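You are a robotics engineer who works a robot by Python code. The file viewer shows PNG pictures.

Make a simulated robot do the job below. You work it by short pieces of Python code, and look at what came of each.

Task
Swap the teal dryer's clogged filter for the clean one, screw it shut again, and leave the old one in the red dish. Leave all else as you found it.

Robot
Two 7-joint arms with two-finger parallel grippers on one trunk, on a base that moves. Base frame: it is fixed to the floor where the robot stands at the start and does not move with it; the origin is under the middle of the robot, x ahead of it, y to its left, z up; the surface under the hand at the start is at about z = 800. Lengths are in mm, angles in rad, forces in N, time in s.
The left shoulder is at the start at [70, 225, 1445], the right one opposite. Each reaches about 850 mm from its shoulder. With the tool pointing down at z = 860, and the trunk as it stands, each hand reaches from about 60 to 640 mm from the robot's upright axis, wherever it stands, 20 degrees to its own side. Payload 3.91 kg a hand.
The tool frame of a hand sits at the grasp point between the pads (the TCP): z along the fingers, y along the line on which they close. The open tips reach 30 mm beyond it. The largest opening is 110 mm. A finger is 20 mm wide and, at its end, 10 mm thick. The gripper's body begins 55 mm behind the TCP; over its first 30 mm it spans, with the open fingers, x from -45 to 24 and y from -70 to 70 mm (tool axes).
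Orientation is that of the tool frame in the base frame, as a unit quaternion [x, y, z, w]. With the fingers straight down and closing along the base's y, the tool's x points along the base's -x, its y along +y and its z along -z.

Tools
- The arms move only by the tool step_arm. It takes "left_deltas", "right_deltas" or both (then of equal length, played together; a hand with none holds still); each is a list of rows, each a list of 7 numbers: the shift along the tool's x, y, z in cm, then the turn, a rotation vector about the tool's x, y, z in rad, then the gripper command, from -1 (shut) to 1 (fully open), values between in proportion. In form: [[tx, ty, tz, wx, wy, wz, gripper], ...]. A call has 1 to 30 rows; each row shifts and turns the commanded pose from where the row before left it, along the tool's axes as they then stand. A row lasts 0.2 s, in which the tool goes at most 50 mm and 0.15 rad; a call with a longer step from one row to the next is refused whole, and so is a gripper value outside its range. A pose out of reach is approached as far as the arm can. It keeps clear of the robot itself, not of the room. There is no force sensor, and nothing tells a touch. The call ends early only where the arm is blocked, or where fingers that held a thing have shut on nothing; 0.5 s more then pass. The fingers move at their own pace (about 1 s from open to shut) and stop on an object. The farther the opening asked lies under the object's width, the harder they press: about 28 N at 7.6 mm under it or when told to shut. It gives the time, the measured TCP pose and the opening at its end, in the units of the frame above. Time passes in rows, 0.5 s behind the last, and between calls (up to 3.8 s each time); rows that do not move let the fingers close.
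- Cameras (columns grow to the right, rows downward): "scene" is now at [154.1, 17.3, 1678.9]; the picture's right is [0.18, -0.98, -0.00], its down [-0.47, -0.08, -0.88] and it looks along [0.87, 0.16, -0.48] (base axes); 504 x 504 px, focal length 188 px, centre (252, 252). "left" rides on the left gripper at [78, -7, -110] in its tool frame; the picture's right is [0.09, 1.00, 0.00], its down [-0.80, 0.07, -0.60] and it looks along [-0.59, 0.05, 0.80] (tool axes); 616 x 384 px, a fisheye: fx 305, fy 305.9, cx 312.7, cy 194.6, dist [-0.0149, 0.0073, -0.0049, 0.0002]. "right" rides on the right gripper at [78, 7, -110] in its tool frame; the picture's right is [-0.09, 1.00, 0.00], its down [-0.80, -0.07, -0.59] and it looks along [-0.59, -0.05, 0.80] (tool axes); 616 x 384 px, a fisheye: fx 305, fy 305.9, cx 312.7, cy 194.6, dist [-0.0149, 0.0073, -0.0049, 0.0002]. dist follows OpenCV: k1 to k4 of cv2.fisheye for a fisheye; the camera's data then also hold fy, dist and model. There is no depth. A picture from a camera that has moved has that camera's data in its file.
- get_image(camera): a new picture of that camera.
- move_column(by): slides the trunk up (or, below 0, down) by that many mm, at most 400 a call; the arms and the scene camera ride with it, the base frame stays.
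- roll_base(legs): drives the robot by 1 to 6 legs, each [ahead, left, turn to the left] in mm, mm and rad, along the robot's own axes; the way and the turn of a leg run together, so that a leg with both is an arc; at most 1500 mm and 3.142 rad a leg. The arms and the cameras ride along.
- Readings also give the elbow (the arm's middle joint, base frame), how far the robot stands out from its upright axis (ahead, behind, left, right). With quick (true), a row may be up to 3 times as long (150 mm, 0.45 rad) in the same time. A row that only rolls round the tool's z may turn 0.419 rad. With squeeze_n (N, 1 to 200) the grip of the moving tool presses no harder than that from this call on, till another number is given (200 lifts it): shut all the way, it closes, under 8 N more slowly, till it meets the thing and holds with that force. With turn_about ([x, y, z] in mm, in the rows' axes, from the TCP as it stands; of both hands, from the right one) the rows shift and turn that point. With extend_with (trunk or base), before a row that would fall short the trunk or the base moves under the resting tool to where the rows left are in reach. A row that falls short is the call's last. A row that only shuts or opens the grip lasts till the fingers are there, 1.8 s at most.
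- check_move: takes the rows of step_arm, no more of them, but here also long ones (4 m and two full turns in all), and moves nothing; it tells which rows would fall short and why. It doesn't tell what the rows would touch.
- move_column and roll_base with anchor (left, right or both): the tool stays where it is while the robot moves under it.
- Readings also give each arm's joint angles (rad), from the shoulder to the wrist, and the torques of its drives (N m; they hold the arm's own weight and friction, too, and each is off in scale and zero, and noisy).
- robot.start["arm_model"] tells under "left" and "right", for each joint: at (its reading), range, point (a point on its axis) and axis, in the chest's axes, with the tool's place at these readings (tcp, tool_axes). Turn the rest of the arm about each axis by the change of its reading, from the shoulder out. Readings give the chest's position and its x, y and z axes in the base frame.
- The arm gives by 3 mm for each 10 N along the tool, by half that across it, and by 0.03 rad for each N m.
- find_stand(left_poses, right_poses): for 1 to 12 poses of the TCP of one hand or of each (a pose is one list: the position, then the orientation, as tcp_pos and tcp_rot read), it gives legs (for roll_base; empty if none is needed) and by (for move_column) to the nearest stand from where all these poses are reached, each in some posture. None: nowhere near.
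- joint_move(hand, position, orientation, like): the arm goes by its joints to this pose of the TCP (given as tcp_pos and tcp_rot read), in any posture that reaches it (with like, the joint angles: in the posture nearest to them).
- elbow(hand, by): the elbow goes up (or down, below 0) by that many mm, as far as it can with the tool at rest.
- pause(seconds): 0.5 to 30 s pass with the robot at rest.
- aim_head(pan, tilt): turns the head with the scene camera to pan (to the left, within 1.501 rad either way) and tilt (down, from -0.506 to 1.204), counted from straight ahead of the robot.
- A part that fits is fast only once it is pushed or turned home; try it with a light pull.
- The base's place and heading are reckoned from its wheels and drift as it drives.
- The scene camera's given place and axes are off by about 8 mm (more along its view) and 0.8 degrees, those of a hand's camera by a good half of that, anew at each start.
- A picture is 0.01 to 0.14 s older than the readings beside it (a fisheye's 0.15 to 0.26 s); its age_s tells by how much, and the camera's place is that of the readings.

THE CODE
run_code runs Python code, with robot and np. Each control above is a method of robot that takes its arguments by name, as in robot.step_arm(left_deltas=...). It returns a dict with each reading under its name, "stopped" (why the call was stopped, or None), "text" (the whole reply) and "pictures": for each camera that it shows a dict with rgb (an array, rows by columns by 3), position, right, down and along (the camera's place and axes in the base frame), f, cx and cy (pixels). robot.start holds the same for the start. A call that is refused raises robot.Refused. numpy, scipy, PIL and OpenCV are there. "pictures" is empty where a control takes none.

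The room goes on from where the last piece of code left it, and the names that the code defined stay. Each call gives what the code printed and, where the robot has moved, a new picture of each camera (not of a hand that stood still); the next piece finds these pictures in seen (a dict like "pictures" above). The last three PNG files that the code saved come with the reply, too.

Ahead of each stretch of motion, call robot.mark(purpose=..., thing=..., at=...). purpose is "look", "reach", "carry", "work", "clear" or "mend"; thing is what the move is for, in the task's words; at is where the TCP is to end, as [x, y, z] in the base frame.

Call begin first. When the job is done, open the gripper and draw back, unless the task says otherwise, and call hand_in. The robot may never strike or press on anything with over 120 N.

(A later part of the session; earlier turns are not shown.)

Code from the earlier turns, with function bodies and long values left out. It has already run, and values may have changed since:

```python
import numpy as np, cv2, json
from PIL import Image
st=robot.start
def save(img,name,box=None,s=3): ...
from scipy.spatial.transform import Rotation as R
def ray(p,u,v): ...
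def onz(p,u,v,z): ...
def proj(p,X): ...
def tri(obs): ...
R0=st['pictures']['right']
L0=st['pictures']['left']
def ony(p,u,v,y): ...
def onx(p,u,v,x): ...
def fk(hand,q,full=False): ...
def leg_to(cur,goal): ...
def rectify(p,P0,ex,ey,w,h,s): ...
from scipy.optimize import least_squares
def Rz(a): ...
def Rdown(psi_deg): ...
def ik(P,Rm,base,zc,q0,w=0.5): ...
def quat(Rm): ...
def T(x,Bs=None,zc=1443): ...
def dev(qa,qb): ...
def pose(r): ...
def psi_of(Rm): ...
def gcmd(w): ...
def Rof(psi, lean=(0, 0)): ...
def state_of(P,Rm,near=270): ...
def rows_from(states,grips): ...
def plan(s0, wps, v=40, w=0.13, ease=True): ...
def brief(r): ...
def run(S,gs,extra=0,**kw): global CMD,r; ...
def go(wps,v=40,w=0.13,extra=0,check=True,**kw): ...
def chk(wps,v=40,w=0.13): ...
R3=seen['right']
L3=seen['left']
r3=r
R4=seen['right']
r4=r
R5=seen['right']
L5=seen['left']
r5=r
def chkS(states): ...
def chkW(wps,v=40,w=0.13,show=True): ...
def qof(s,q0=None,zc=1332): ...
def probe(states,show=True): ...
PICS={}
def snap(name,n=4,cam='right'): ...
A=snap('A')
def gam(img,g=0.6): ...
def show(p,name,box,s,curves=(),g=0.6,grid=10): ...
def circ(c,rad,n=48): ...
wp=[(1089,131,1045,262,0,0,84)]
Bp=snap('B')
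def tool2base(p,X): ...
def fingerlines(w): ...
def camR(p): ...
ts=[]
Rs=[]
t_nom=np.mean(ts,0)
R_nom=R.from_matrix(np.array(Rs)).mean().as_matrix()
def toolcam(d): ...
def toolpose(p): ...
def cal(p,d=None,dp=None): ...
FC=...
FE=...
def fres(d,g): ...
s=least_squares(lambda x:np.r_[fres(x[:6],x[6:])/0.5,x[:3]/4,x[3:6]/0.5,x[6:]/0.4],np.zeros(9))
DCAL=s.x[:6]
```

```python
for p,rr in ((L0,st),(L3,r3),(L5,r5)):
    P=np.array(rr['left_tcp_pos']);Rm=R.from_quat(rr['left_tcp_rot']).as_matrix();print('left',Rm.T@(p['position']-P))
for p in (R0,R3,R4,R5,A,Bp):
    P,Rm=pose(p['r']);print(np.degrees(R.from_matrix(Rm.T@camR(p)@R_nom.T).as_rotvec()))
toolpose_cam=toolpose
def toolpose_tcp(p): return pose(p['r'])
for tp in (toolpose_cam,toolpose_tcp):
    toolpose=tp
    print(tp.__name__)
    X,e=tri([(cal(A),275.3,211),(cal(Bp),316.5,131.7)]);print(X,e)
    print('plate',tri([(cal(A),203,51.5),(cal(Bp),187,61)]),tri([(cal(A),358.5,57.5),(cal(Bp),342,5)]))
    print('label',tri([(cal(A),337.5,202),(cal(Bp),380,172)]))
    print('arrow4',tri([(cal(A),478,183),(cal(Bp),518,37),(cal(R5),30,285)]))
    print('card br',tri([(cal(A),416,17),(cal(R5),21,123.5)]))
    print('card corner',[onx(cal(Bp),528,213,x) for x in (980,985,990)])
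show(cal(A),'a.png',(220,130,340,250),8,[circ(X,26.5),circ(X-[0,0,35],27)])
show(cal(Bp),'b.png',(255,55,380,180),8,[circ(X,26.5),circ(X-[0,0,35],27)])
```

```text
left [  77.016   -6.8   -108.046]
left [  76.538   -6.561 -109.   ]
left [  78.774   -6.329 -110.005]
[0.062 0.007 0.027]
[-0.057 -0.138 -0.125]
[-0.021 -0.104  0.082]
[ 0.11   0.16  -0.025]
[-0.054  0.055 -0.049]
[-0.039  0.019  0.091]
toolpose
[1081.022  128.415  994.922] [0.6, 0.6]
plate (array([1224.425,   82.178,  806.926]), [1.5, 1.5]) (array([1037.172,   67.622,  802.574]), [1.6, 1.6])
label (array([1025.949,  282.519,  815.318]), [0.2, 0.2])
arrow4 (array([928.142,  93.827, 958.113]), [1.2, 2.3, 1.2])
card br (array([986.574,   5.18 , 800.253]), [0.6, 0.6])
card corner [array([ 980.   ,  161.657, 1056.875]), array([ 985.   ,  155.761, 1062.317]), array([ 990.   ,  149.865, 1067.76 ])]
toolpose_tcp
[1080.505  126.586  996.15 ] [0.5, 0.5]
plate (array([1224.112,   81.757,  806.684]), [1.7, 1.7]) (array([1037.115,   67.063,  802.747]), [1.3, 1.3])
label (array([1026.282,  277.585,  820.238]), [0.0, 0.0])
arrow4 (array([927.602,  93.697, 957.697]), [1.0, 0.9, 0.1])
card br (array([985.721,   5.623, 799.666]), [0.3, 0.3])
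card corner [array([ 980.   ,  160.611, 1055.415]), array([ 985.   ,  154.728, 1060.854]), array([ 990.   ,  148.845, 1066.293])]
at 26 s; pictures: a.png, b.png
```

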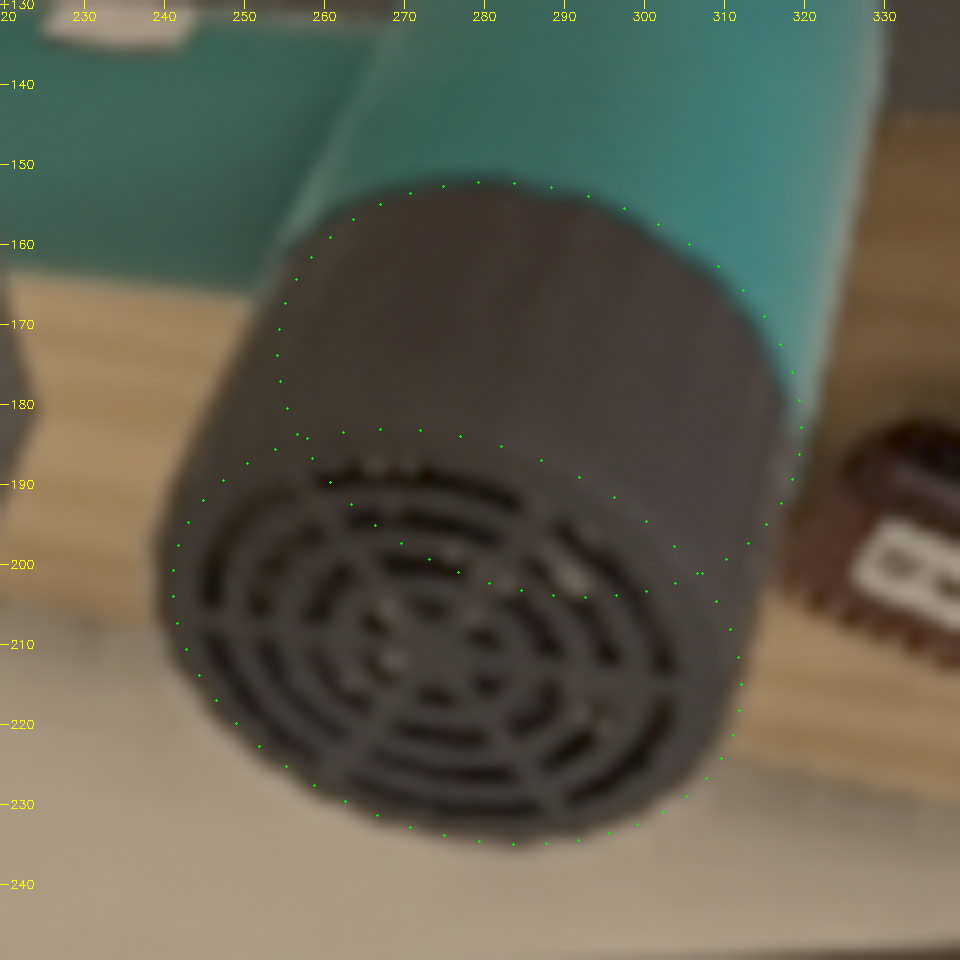

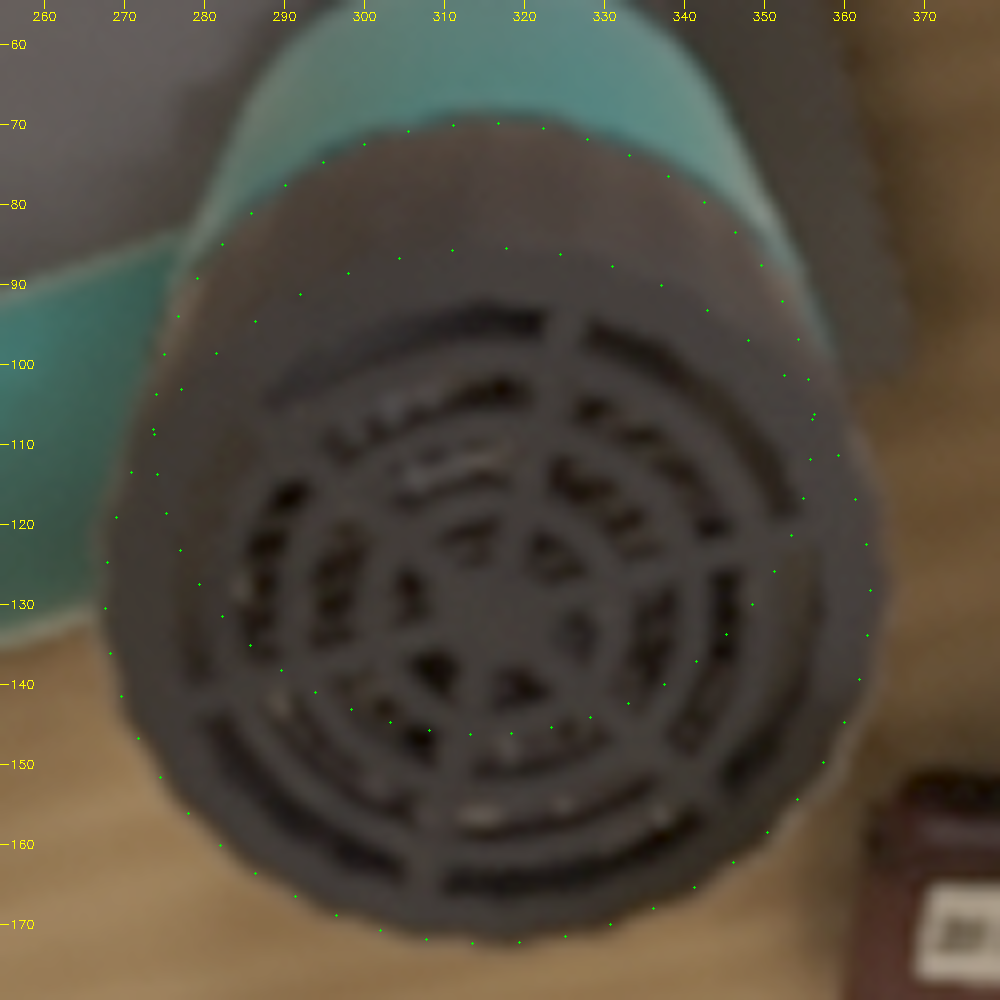

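```python
np.set_printoptions(precision=2,suppress=True)
for zc in (1331,1355,1370,1385,1400):
    print(zc,[qof(np.array([1080.5,126.6,z,227,0,0]),zc=zc)[0][[3,5,6]] for z in (995,1003,1015,1030,1060)])
for zc in (1370,1385):
  for P,psi in (([960,-90,835],290),([850,-90,835],290),([690,-85,840],290),([490,80,840],290)):
    print(zc,P,qof(np.array(P+[psi,0,0]),zc=zc))
```

```text
1331 [array([ 0.85, -1.71,  0.11]), array([ 0.86, -1.73,  0.11]), array([ 0.88, -1.76,  0.1 ]), array([ 0.91, -1.8 ,  0.1 ]), array([ 0.94, -1.86,  0.1 ])]
1355 [array([ 0.79, -1.65,  0.11]), array([ 0.81, -1.67,  0.11]), array([ 0.84, -1.7 ,  0.11]), array([ 0.87, -1.74,  0.1 ]), array([ 0.91, -1.81,  0.1 ])]
1370 [array([ 0.75, -1.61,  0.12]), array([ 0.77, -1.63,  0.12]), array([ 0.8 , -1.67,  0.11]), array([ 0.84, -1.7 ,  0.11]), array([ 0.89, -1.78,  0.1 ])]
1385 [array([ 0.7 , -1.57,  0.12]), array([ 0.73, -1.59,  0.12]), array([ 0.76, -1.63,  0.12]), array([ 0.8 , -1.67,  0.11]), array([ 0.87, -1.74,  0.1 ])]
1400 [array([ 0.65, -1.52,  0.13]), array([ 0.68, -1.55,  0.13]), array([ 0.72, -1.58,  0.12]), array([ 0.76, -1.63,  0.12]), array([ 0.84, -1.7 ,  0.11])]
1370 [960, -90, 835] (array([-0.03, -0.06,  1.12,  1.57, -0.01, -1.5 , -1.11]), np.float64(0.0012659317319300035))
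1370 [850, -90, 835] (array([-0.19, -0.21,  0.84,  1.76, -0.06, -1.48, -0.79]), np.float64(0.0014623898795653055))
1370 [690, -85, 840] (array([-0.37, -0.09,  0.29,  1.85, -0.2 , -1.47, -0.1 ]), np.float64(0.0014557600306424371))
1370 [490, 80, 840] (array([ 0.37, -0.03, -0.12,  1.07, -0.15, -1.43,  0.26]), np.float64(0.0008239332029946485))
1385 [960, -90, 835] (array([-0.03, -0.05,  1.12,  1.52, -0.03, -1.46, -1.09]), np.float64(0.001248437255700162))
1385 [850, -90, 835] (array([-0.19, -0.2 ,  0.84,  1.71, -0.09, -1.44, -0.77]), np.float64(0.0014331350125910505))
1385 [690, -85, 840] (array([-0.37, -0.08,  0.28,  1.8 , -0.21, -1.43, -0.08]), np.float64(0.0014127735627119467))
1385 [490, 80, 840] (array([ 0.38, -0.03, -0.13,  1.01, -0.12, -1.39,  0.24]), np.float64(0.0009712689625895288))
at 26 s; pictures: none, as the robot has not moved
```

```python
robot.mark(purpose="reach",thing="teal dryer's cap",at=[1080.5,126.6,1003])
r=robot.move_column(by=54,anchor='right'); brief(r)
CMD=state_of(*pose(r))
AX=np.array([1080.5,126.8])
probe([(*AX,1018,255,0,0)]+[(*AX,1015,p,0,0) for p in range(240,40,-20)])
probe([(*AX,1018,255,0,0)]+[(*AX,1003,p,0,0) for p in range(260,450,20)])
go([(*AX,1018,245,0,0,76)],v=20)
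C=snap('C')
show(cal(C),'a.png',(230,90,380,220),7,[circ(X,27),circ(X-[0,0,35],27)])
```

```text
t 26.9 stopped None meas [1091.    131.6  1044.8   262.13    0.08   -0.09] err [ 2.    0.6  -0.2   0.13  0.08 -0.09] w 84.1
  q [0.588, 0.73, 0.763, 0.782, 0.154, -1.681, -0.667] tau [11.24, 14.44, -0.4, 8.55, -0.11, -0.01, 0.0] elbow [862.0, -152.3, 1217.3] chest [524.0, -486.1, 1386.9] base [523.1, -488.6, 1.92]
   every row is in reach
   every row is in reach
t 28.7 stopped None meas [1079.6   127.3  1018.5   244.93    0.25    0.03] err [-0.9   0.5   0.5  -0.07  0.25  0.03] w 75.8
  q [0.557, 0.679, 0.757, 0.799, 0.307, -1.646, -0.487] tau [11.48, 15.23, -0.3, 8.59, -0.1, -0.12, -0.05] elbow [852.7, -157.1, 1204.9] chest [523.9, -486.0, 1386.6] base [523.1, -488.6, 1.92]
   {"right joints allow a turn about the tool's z of": [4.189, -3.84]}
at 29 s; pictures: scene, right, left, a.png
```

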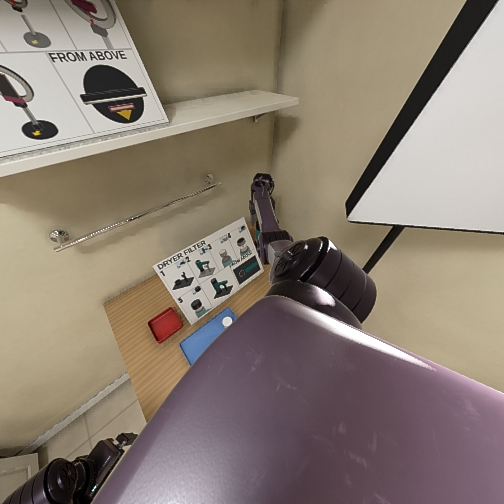

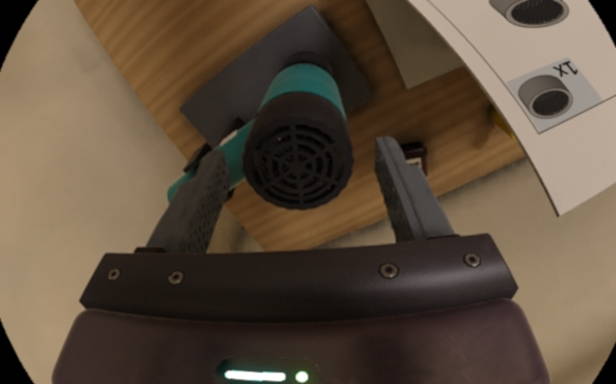

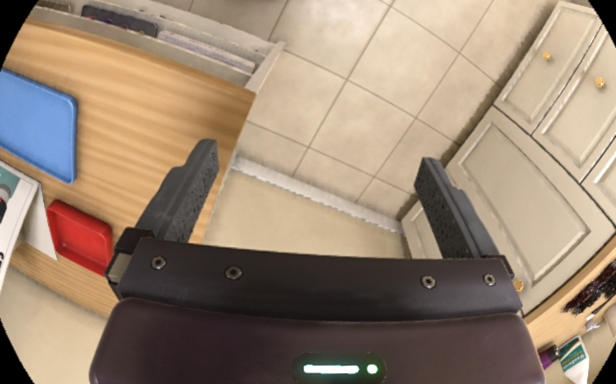

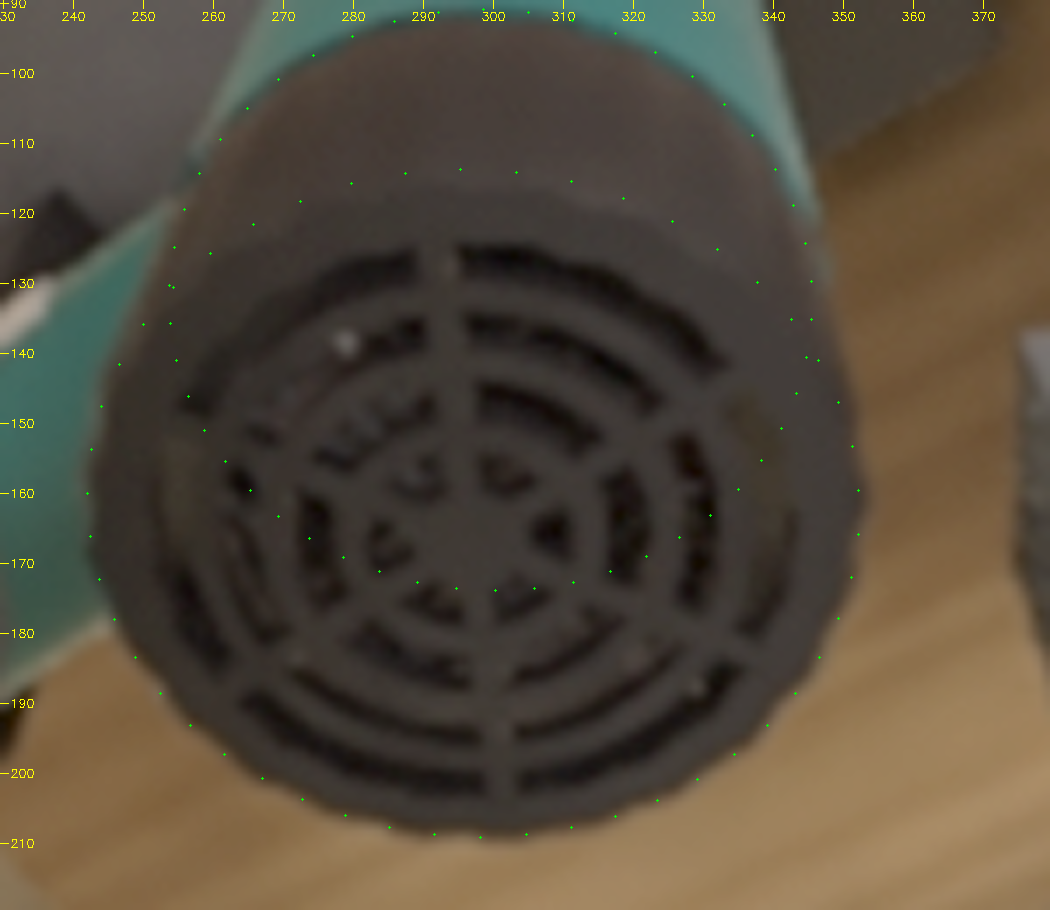

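```python
def roll(psi,g,dz=0,w=0.4,extra=0,xy=None,**kw):
    tgt=CMD.copy();tgt[3]=psi;tgt[2]+=dz
    if xy is not None: tgt[:2]=xy
    S,gs=plan(CMD,[tuple(tgt)+(g,)],40,w)
    return run(S,gs,extra,**kw)
robot.mark(purpose="reach",thing="teal dryer's cap",at=[1080.5,126.8,1004])
try:
    roll(68,76,dz=-14,w=0.35)
except robot.Refused as e:
    print('refused',e)
    roll(68,76,dz=-14,w=0.145)
D=snap('D')
show(cal(D),'a.png',(220,100,380,250),7,[circ(X,27),circ(X-[0,0,35],27)])
```

```text
t 31.1 stopped None meas [1079.9   125.6  1004.8    67.67   -0.13   -0.22] err [-0.6  -1.2   0.8  -0.33 -0.13 -0.22] w 75.8
  q [0.962, 0.775, 0.731, 0.278, 1.019, -1.276, 1.894] tau [14.03, 10.68, -2.16, 7.22, -0.18, -0.1, -0.07] elbow [854.8, -104.1, 1282.8] chest [523.7, -485.7, 1386.8] base [523.1, -488.6, 1.92]
   {"right joints allow a turn about the tool's z of": [1.047, -6.283]}
at 31 s; pictures: scene, right, a.png
```

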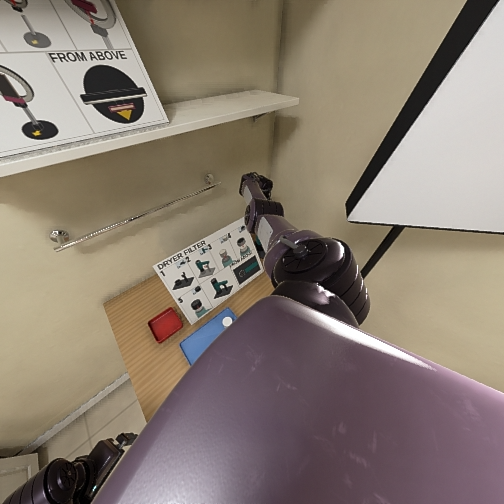

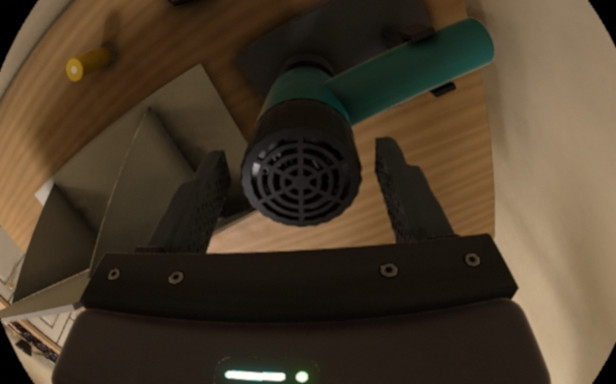

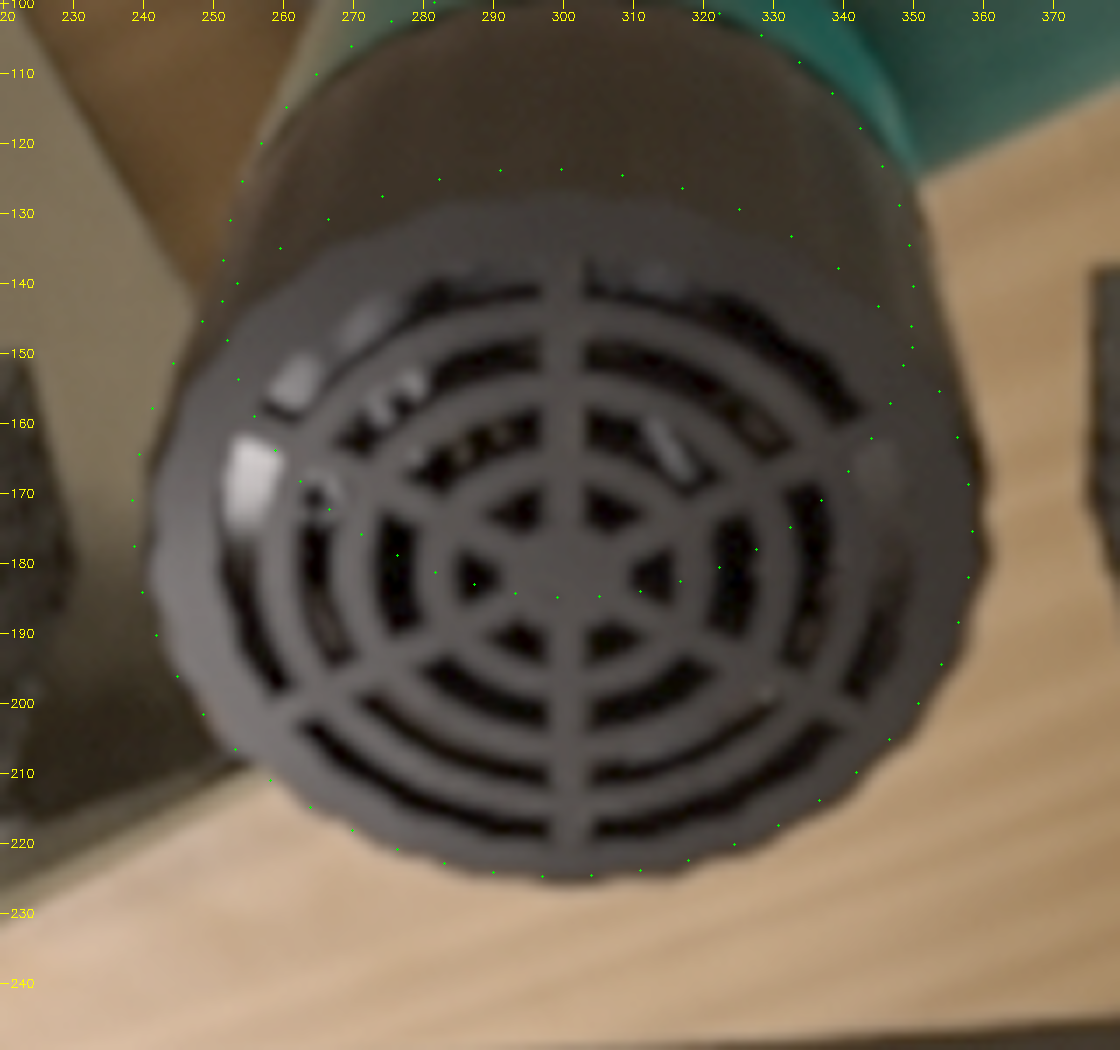

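```python
from scipy.optimize import minimize
from scipy.ndimage import map_coordinates, gaussian_filter
gx,gy=np.meshgrid(np.arange(-24,24.01,0.4),np.arange(-24,24.01,0.4));gr=np.hypot(gx,gy);gm=gr<24;gx=gx[gm];gy=gy[gm];gr=gr[gm]
sig=lambda x:1/(1+np.exp(-x/0.25))
def templ(tp):
    slots=sum(sig(tp[4]-np.abs(gr-tp[i])) for i in range(4))
    sp=np.min([np.abs(gx*np.sin(a)-gy*np.cos(a)) for a in (0,np.pi/3,2*np.pi/3)],0)
    t=slots*sig(sp-tp[5]);t=t-t.mean();return t/np.linalg.norm(t)
def gscore(p,G,c,ang,t):
    a=np.radians(ang);Xs=np.stack([c[0]+gx*np.cos(a)-gy*np.sin(a),c[1]+gx*np.sin(a)+gy*np.cos(a),c[2]+0*gx],1)
    uv=proj(p,Xs);v=map_coordinates(G,[uv[:,1],uv[:,0]],order=1);v=v-v.mean();return (v@t)/np.linalg.norm(v)
def prep(p):
    G=p['rgb'].astype(float).mean(2);bg=cv2.medianBlur(G.astype(np.uint8),21).astype(float)+3
    return np.minimum((G+3)/bg,1.1)
TP=np.array([6,11,16,21,1.2,1.2])
def gfit(p,c0,fitz=False,ang0=None):
    G=prep(p);t=templ(TP);c0=np.array(c0,float)
    best=min((gscore(p,G,c0+[dx,dy,0],a,t),dx,dy,a) for dx in(-1.5,0,1.5) for dy in(-1.5,0,1.5) for a in (range(0,60,6) if ang0 is None else [ang0]))
    f=lambda x:gscore(p,G,c0+[x[0],x[1],x[3] if fitz else 0],x[2],t)
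    x0=np.r_[best[1:],0.]
    s=minimize(f,x0,method='Nelder-Mead',options=dict(initial_simplex=np.vstack([x0,x0+np.diag([.6,.6,2,1.])]),xatol=.01,fatol=1e-5))
    return c0+[s.x[0],s.x[1],s.x[3] if fitz else 0],s.x[2]%60,s.fun
c,a,sc=gfit(cal(D),X);Gd=prep(D)
s=minimize(lambda x:gscore(cal(D),Gd,c+[x[6],x[7],0],a,templ(x[:6])),np.r_[TP,0,0],method='Powell');TP=s.x[:6];print(TP,s.fun)
obs=[]
for n in 'ABCD':
    p=cal(PICS[n]);c,a,sc=gfit(p,X,True);uv=proj(p,c)[0];obs.append((PICS[n],uv));print(n,c,a,sc,uv)
def ba(x):
    d=x[:6];g=x[6:9];Xc=x[9:12];dps=x[12:].reshape(-1,6);o=[]
    for (p,uv),dp in zip(obs,dps): o+=list((proj(cal(p,d,dp),Xc)[0]-uv)/0.3)
    return np.r_[o,fres(d,g)/0.6,d[:3]/5,d[3:]/0.5,g/0.6,dps[:,:3].ravel()/0.5,dps[:,3:].ravel()/0.1]
s=least_squares(ba,np.r_[DCAL,0,0,0,X,np.zeros(24)])
print(s.x[:12],np.sqrt(np.diag(np.linalg.inv(s.jac.T@s.jac)))[:12]);print(s.x[12:].reshape(-1,6))
```

```text
[ 5.74 11.04 16.31 21.25  1.23  1.22] -0.8380535666849009
A [1081.85  125.17  997.96] 4.709404331574735 -0.8382199141966471 [273.59 211.32]
B [1079.95  126.19  997.53] 4.519833230455324 -0.7764901362707415 [316.46 131.91]
C [1080.53  126.85  997.02] 4.676090404353179 -0.8070477860620339 [296.92 167.09]
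D [1080.68  124.87  996.2 ] 2.3879985513686295 -0.8380834470969509 [300.24 182.36]
[  -0.11    5.76    5.26   -0.42   -0.01   -0.4    -0.73    0.11   -0.17
 1080.76  126.13  997.78] [0.87 0.57 1.45 0.17 0.28 0.18 0.14 0.4  0.59 0.29 0.36 0.82]
[[-0.67  0.18  0.06  0.01  0.02  0.04]
 [ 0.65 -0.11  0.   -0.   -0.02  0.  ]
 [ 0.38 -0.34 -0.04 -0.   -0.01  0.  ]
 [-0.36  0.26 -0.03  0.    0.    0.  ]]
at 31 s; pictures: none, as the robot has not moved
```

```python
DCAL=s.x[:6];XC=s.x[9:12].copy()
def top(p,z,c=(1080,126),hw=(120,180),hh=120,s=2.5,g=0.6):
    im=gam(rectify(cal(p),[c[0]-hw[0],c[1]+hh,z],[1,0,0],[0,-1,0],hw[0]+hw[1],2*hh,s),g).copy()
    for x in range(0,im.shape[1],int(20*s)): im[::4,x]=(255,255,0)
    for y in range(0,im.shape[0],int(20*s)): im[y,::4]=(255,255,0)
    return im
Image.fromarray(np.vstack([np.hstack([top(A,806),top(Bp,806)]),np.hstack([top(C,806),top(D,806)])])).save('a.png')
Image.fromarray(np.vstack([np.hstack([top(A,925),top(Bp,925)]),np.hstack([top(C,925),top(D,925)])])).save('b.png')
print('yellow',tri([(cal(Bp),489,168),(cal(D),74,69.5)]))
print('card back corner',onz(cal(Bp),399,103,801),onz(cal(C),406,87,801),onz(cal(D),201,64,801))
print('card top corner',tri([(cal(Bp),528,213),(cal(C),559,216)]))
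```

```text
yellow (array([887.72, 275.56, 854.9 ]), [3.5, 3.5])
card back corner [988.28 196.53 801.  ] [990.39 194.54 801.  ] [990.96 190.   801.  ]
card top corner (array([ 991.69,  146.91, 1067.32]), [0.4, 0.4])
at 31 s; pictures: a.png, b.png
```

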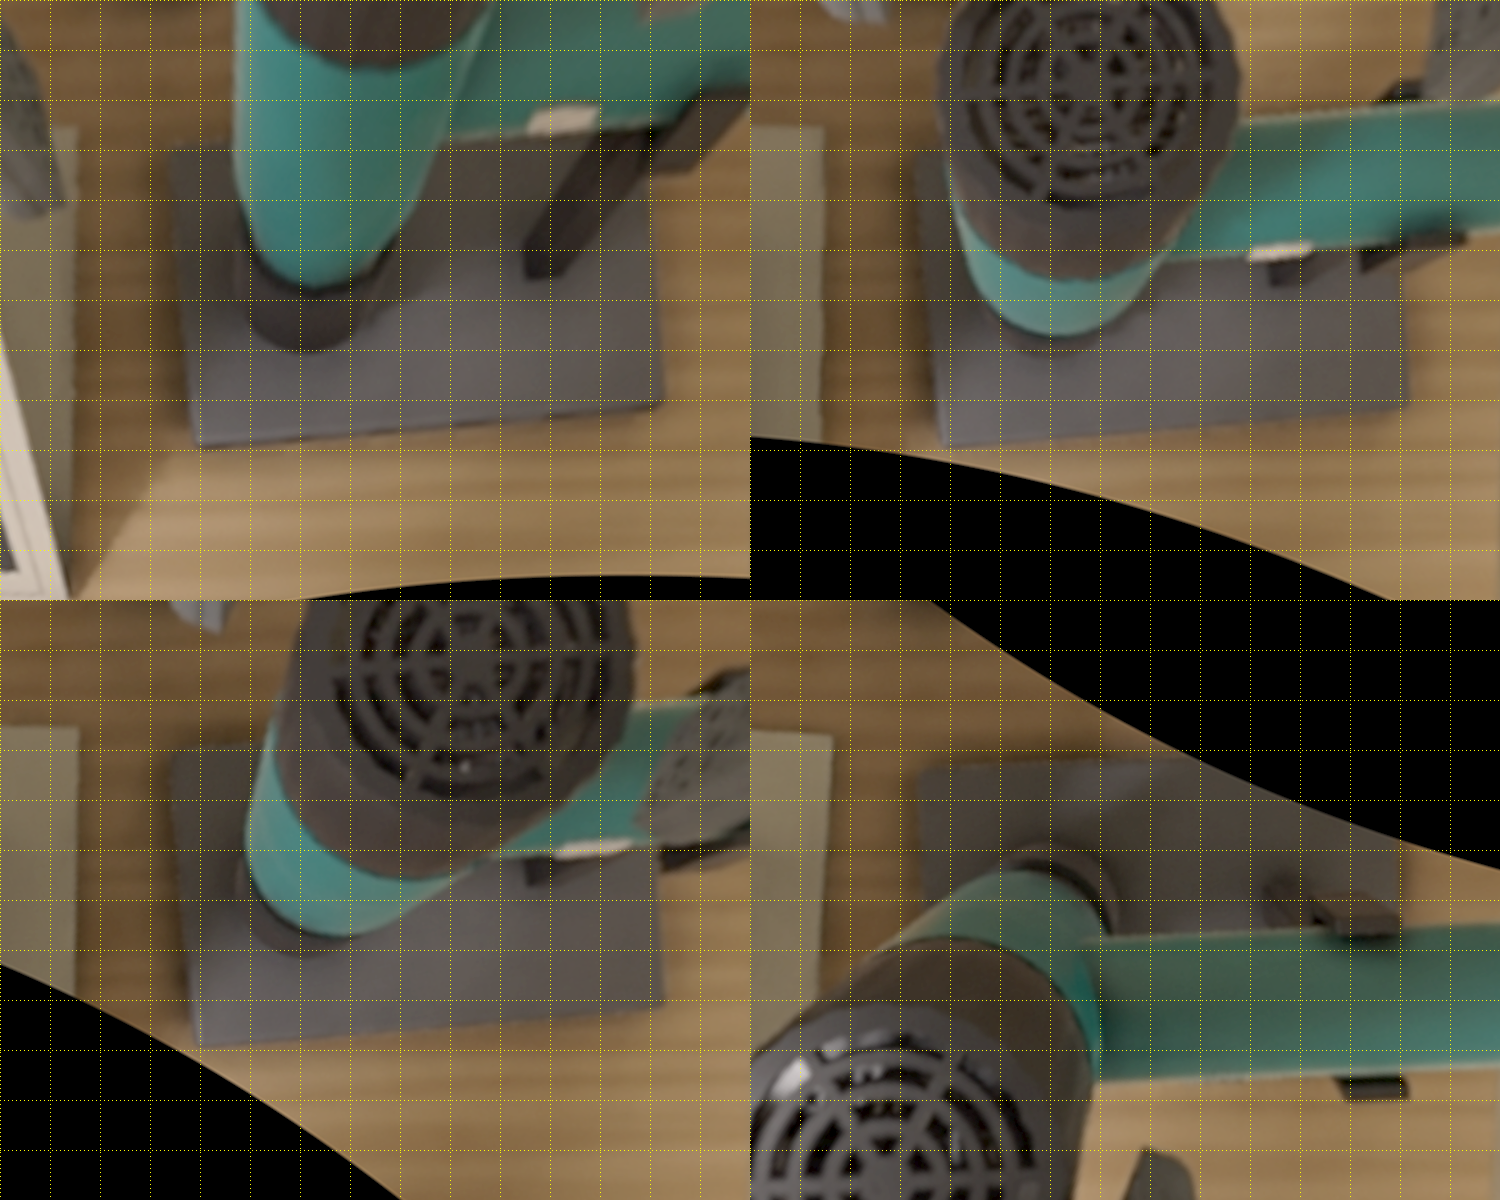

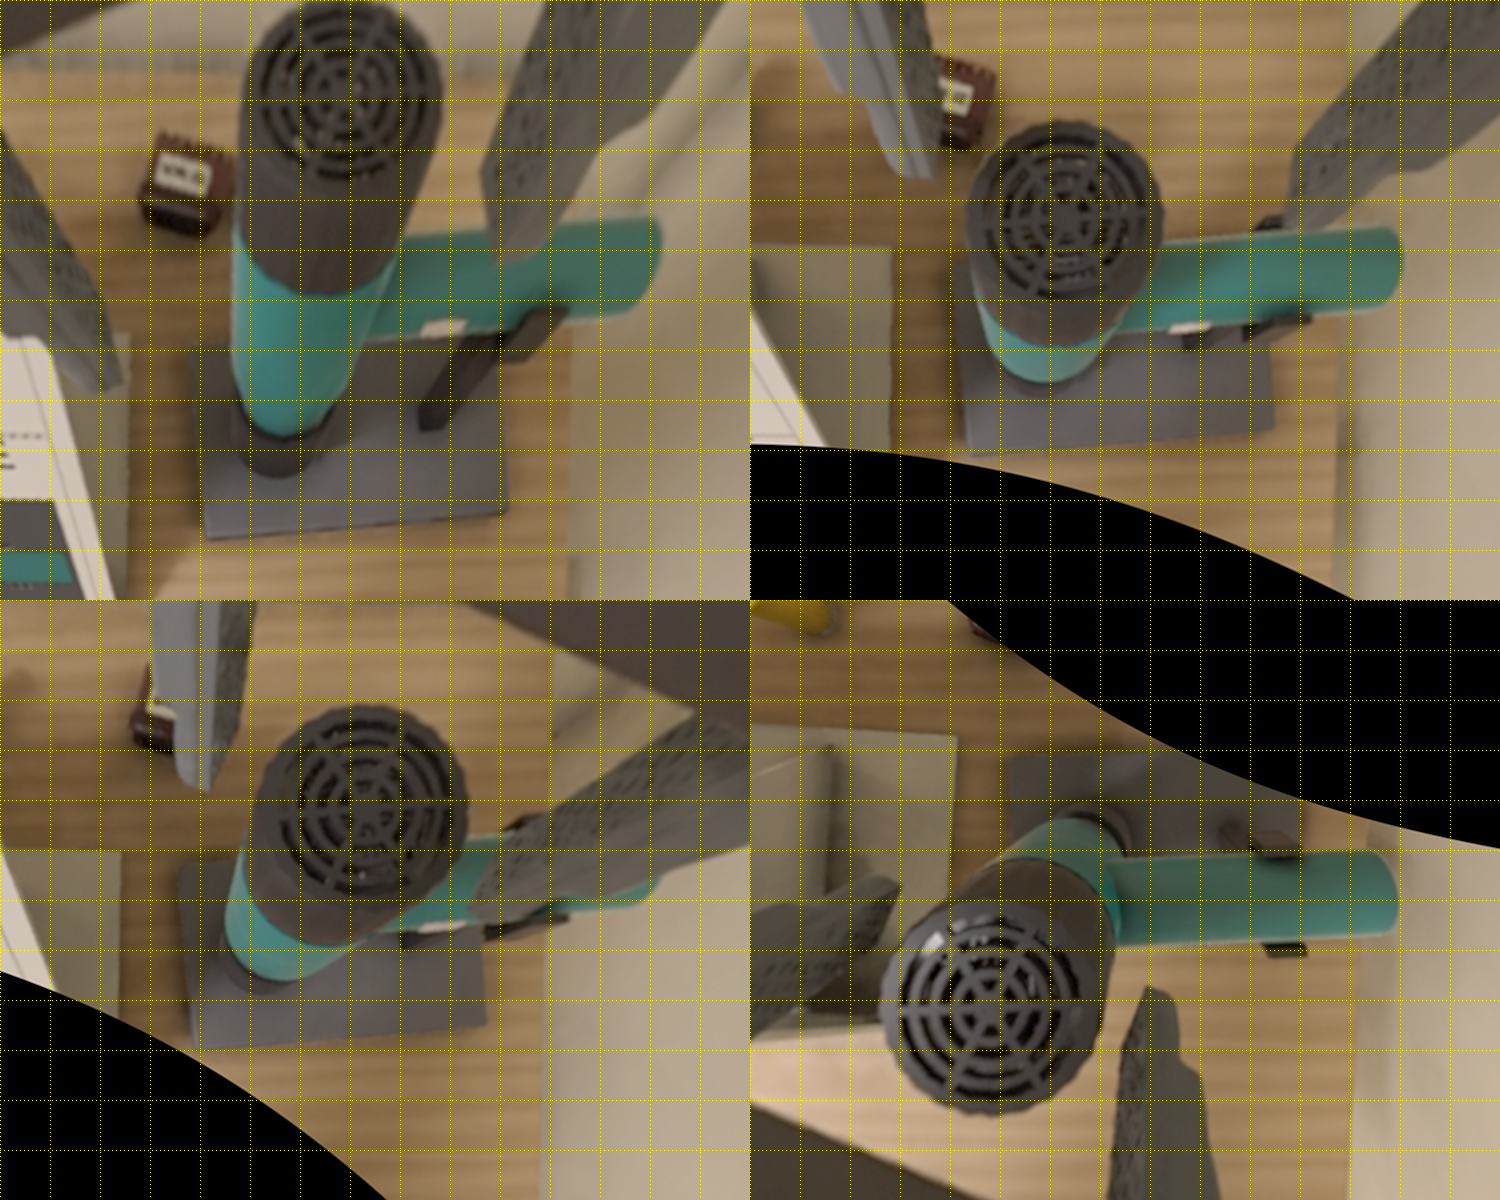

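```python
def grip(g,**kw):
    global r
    r=robot.step_arm(right_deltas=[[0,0,0,0,0,0,gcmd(g)]],**kw); brief(r); return r
def capnow(name,z=None):
    p=snap(name);q=cal(p);c,a,sc=gfit(q,XC if z is None else np.r_[XC[:2],z],True);P,Rm=pose(p['r'])
    print(name,'cap',c,'ang',round(a,1),'score',round(sc,2),'in tool',Rm.T@(c-P));return p,c,a
robot.mark(purpose="reach",thing="teal dryer's cap",at=[1081.4,126.6,1004])
S=np.array([CMD,np.r_[1081.4,126.6,CMD[2:]]])
r=robot.step_arm(right_deltas=rows_from(S,[66])+[[0,0,0,0,0,0,-1]]);CMD=S[-1];brief(r)
capnow('E0')
robot.mark(purpose="work",thing="teal dryer's cap (unscrew)",at=[1081.4,126.6,1004])
roll(108,0,dz=0.3,w=0.15)
capnow('E1')
Image.fromarray(np.hstack([top(PICS['E0'],806),top(PICS['E1'],806)])).save('a.png')
```

```text
t 33.4 stopped None meas [1081.3   127.   1005.5    67.67    0.03    0.16] err [-0.1   0.4   1.5  -0.33  0.03  0.16] w 56.6
  q [0.934, 0.761, 0.731, 0.321, 1.03, -1.3, 1.883] tau [13.32, 10.98, -2.12, 6.69, 0.08, -0.12, 0.04] elbow [852.8, -106.3, 1274.2] chest [524.2, -483.8, 1386.4] base [523.1, -488.6, 1.92]
   {"right joints allow a turn about the tool's z of": [1.047, -6.283]}
E0 cap [1080.84  125.92  996.81] ang 4.7 score -0.84 in tool [-1.2  -0.01  8.69]
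t 34.9 stopped None meas [1080.7   125.2  1005.    107.57   -0.12    0.23] err [-0.7  -1.4   0.7  -0.43 -0.12  0.23] w 56.6
  q [0.813, 0.724, 0.698, 0.471, 0.946, -1.431, 1.285] tau [12.58, 12.09, -1.66, 7.91, -0.01, -0.22, -0.06] elbow [849.4, -116.5, 1250.2] chest [524.2, -483.9, 1386.4] base [523.1, -488.6, 1.92]
   {"right joints allow a turn about the tool's z of": [1.745, -6.109]}
E1 cap [1081.05  124.03  996.14] ang 44.4 score -0.8 in tool [-1.26 -0.01  8.85]
at 35 s; pictures: scene, right, a.png
```

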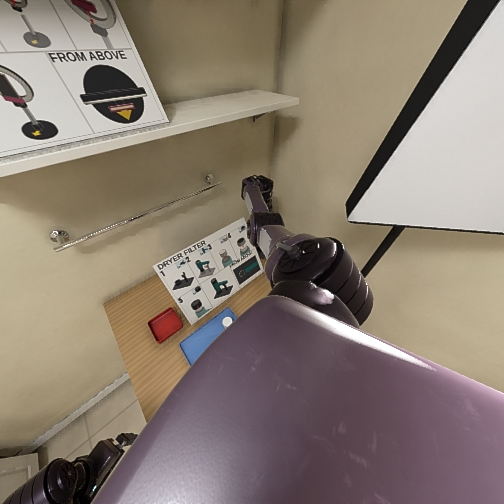

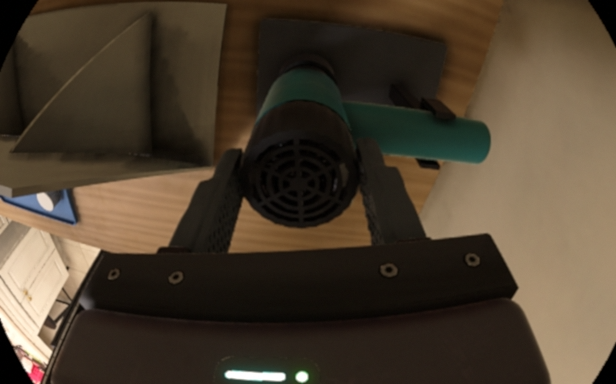

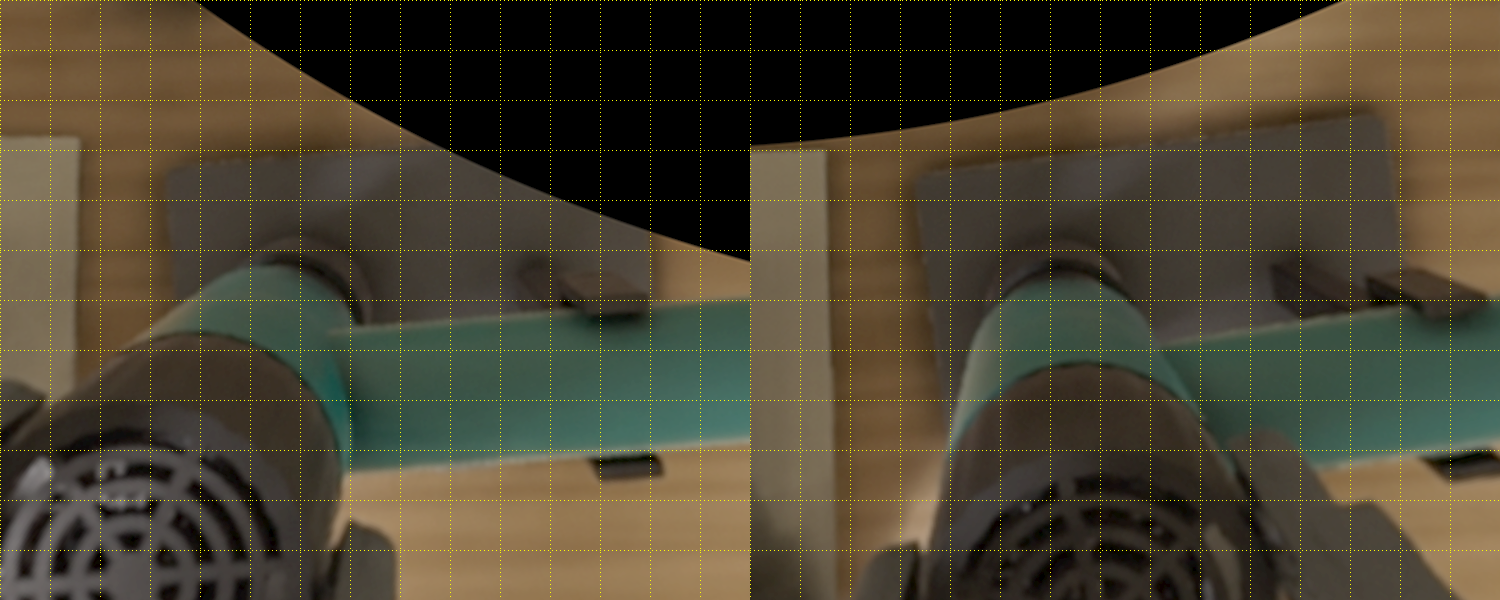

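```python
robot.mark(purpose="work",thing="teal dryer's cap (unscrew)",at=[1081.4,127,1006.5])
roll(398,0,dz=2.2,w=0.25,xy=(1081.3,127.0),extra=1)
capnow('E2')
Image.fromarray(np.hstack([top(PICS['E0'],806),top(PICS['E2'],806)])).save('a.png')
show(cal(PICS['E2']),'b.png',(220,40,380,240),6)
```

```text
t 39.7 stopped None meas [1080.6   125.5  1008.    397.7     0.22    0.07] err [-0.7  -1.5   1.5  -0.3   0.22  0.07] w 56.6
  q [0.649, 0.955, 0.611, 0.38, -1.026, -1.353, -1.93] tau [11.07, 14.41, 0.82, 7.45, -0.39, 0.0, -0.04] elbow [907.0, -157.6, 1265.1] chest [525.1, -485.2, 1386.3] base [523.1, -488.6, 1.92]
   {"right joints allow a turn about the tool's z of": [6.283, -1.047]}
E2 cap [1079.29  124.64  998.67] ang 34.7 score -0.78 in tool [-1.6  -0.13  9.33]
at 40 s; pictures: scene, right, a.png, b.png
```

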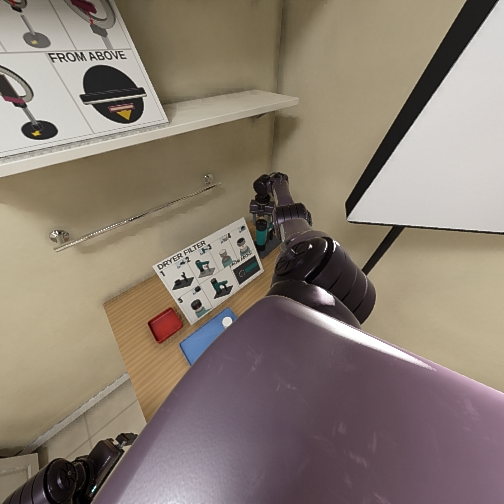

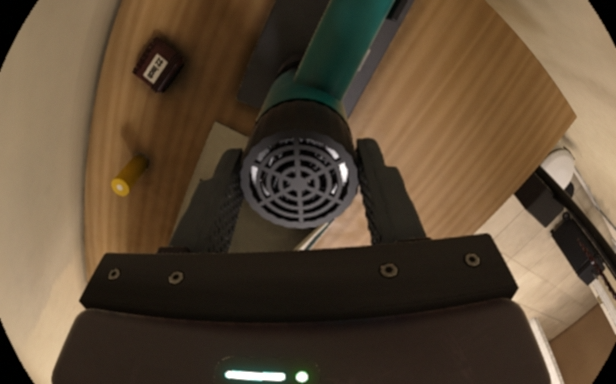

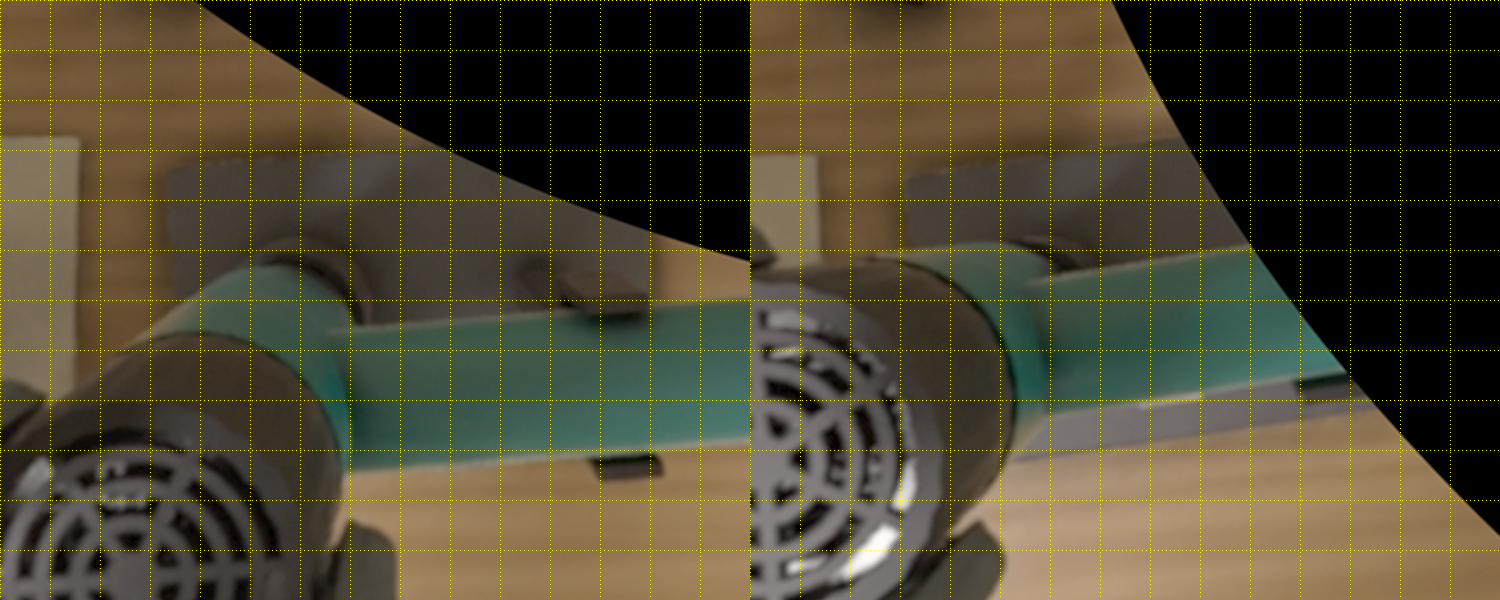

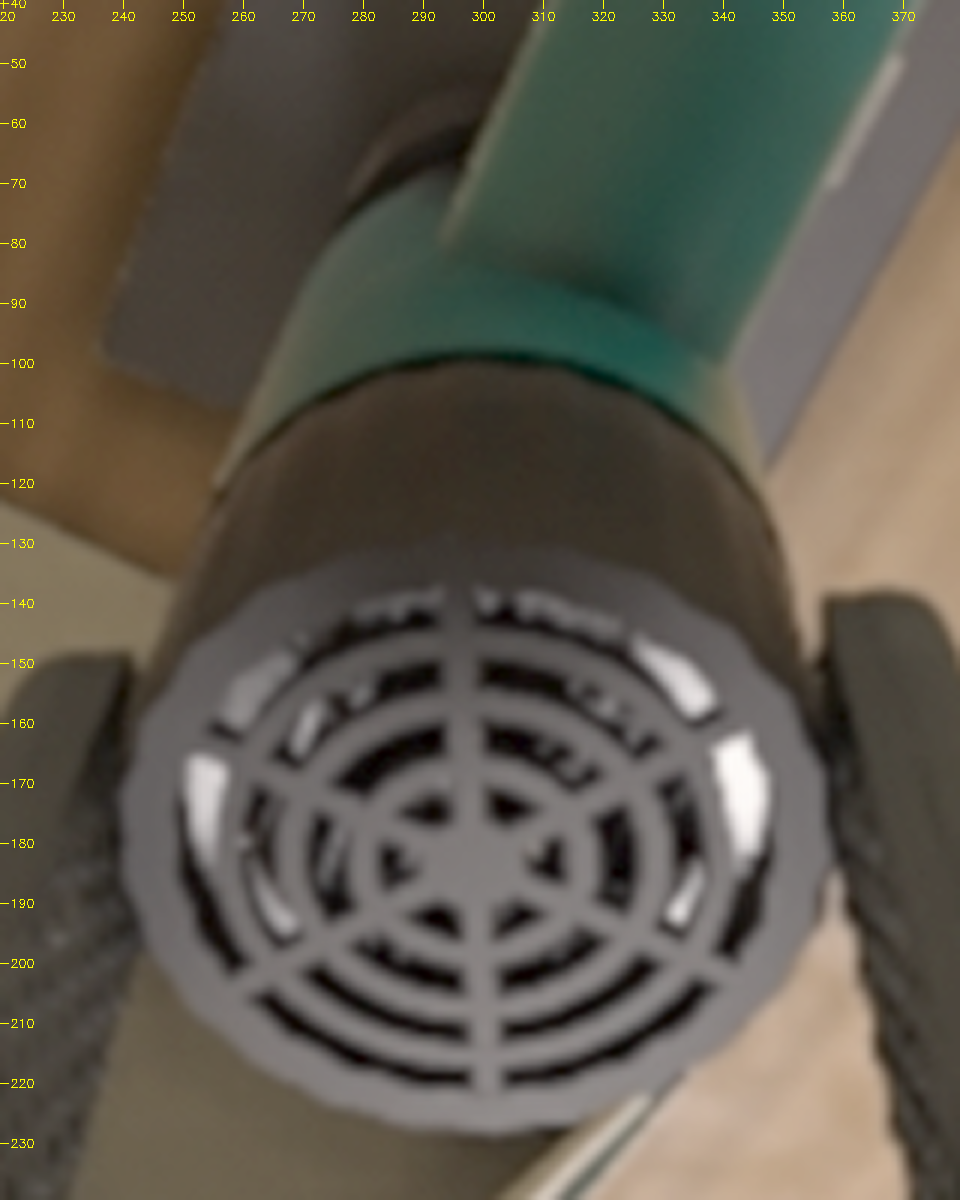

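```python
capnow('E3');print(PICS['E3']['r']['clock'],PICS['E3']['age_s'],PICS['E2']['r']['clock']);brief(PICS['E3']['r'])
print(np.abs(PICS['E3']['rgb'].astype(float)-PICS['E2']['rgb']).mean())
Image.fromarray(np.hstack([top(PICS[n],802,c=(1080,60),hw=(240,220),hh=330,s=1.5) for n in ('B','E3')])).save('a.png')
print('yellow',onz(cal(Bp),489,168,852),onz(cal(PICS['E3']),120,186.5,852),'label',onz(cal(Bp),380,172,818),onz(cal(PICS['E3']),154,68,818))
```

```text
E3 cap [1079.29  124.64  998.67] ang 34.7 score -0.78 in tool [-1.6  -0.13  9.33]
39.7 0.229 39.7
t 39.7 stopped None meas [1080.6   125.5  1008.    397.7     0.22    0.07] err [-0.7  -1.5   1.5  -0.3   0.22  0.07] w 56.6
  q [0.649, 0.955, 0.611, 0.38, -1.026, -1.353, -1.93] tau [11.07, 14.41, 0.82, 7.45, -0.39, 0.0, -0.04] elbow [907.0, -157.6, 1265.1] chest [525.1, -485.2, 1386.3] base [523.1, -488.6, 1.92]
   {"right joints allow a turn about the tool's z of": [6.283, -1.047]}
1.9952721974206349
yellow [882.3  280.88 852.  ] [873.41 257.49 852.  ] label [1025.24  280.37  818.  ] [1014.92  270.47  818.  ]
at 40 s; pictures: a.png
```

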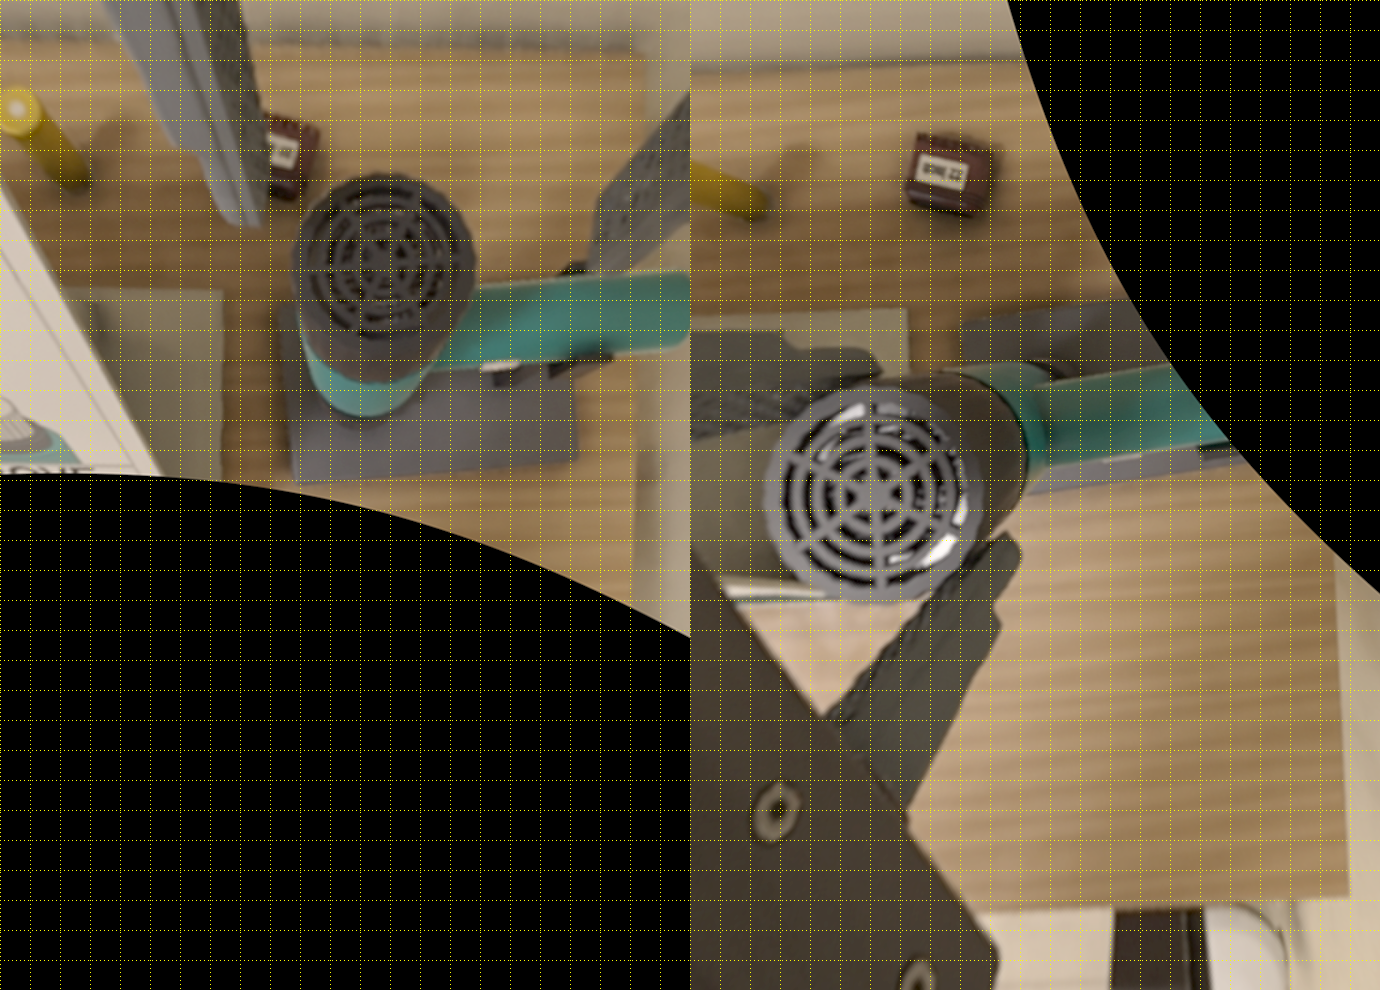

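```python
def settle():
    global r
    r=robot.pause(seconds=0.5)
def mv(dx=0,dy=0,dz=0,g=0,v=10,**kw):
    t=CMD.copy();t[:3]+=[dx,dy,dz];return go([tuple(t)+(g,)],v=v,**kw)
robot.mark(purpose="work",thing="teal dryer's cap (light pull)",at=[1081.3,127,1012.5])
mv(dz=6,v=3)
capnow('F0',1005)
show(cal(PICS['F0']),'a.png',(220,0,420,240),5)
show(cal(PICS['E3']),'b.png',(220,0,420,240),5)
```

```text
t 40.7 stopped None meas [1081.5   125.6  1011.2   397.56    0.11    0.04] err [ 0.2  -1.4  -1.3  -0.44  0.11  0.04] w 56.6
  q [0.656, 0.956, 0.618, 0.382, -1.042, -1.367, -1.915] tau [11.9, 16.66, 0.92, 8.98, -0.03, 0.03, -0.06] elbow [908.7, -154.7, 1268.9] chest [525.3, -484.8, 1386.2] base [523.1, -488.6, 1.92]
   {"right joints allow a turn about the tool's z of": [6.283, -1.047]}
F0 cap [1080.29  124.79 1002.04] ang 34.5 score -0.8 in tool [-1.47 -0.1   9.15]
at 41 s; pictures: scene, right, a.png, b.png
```

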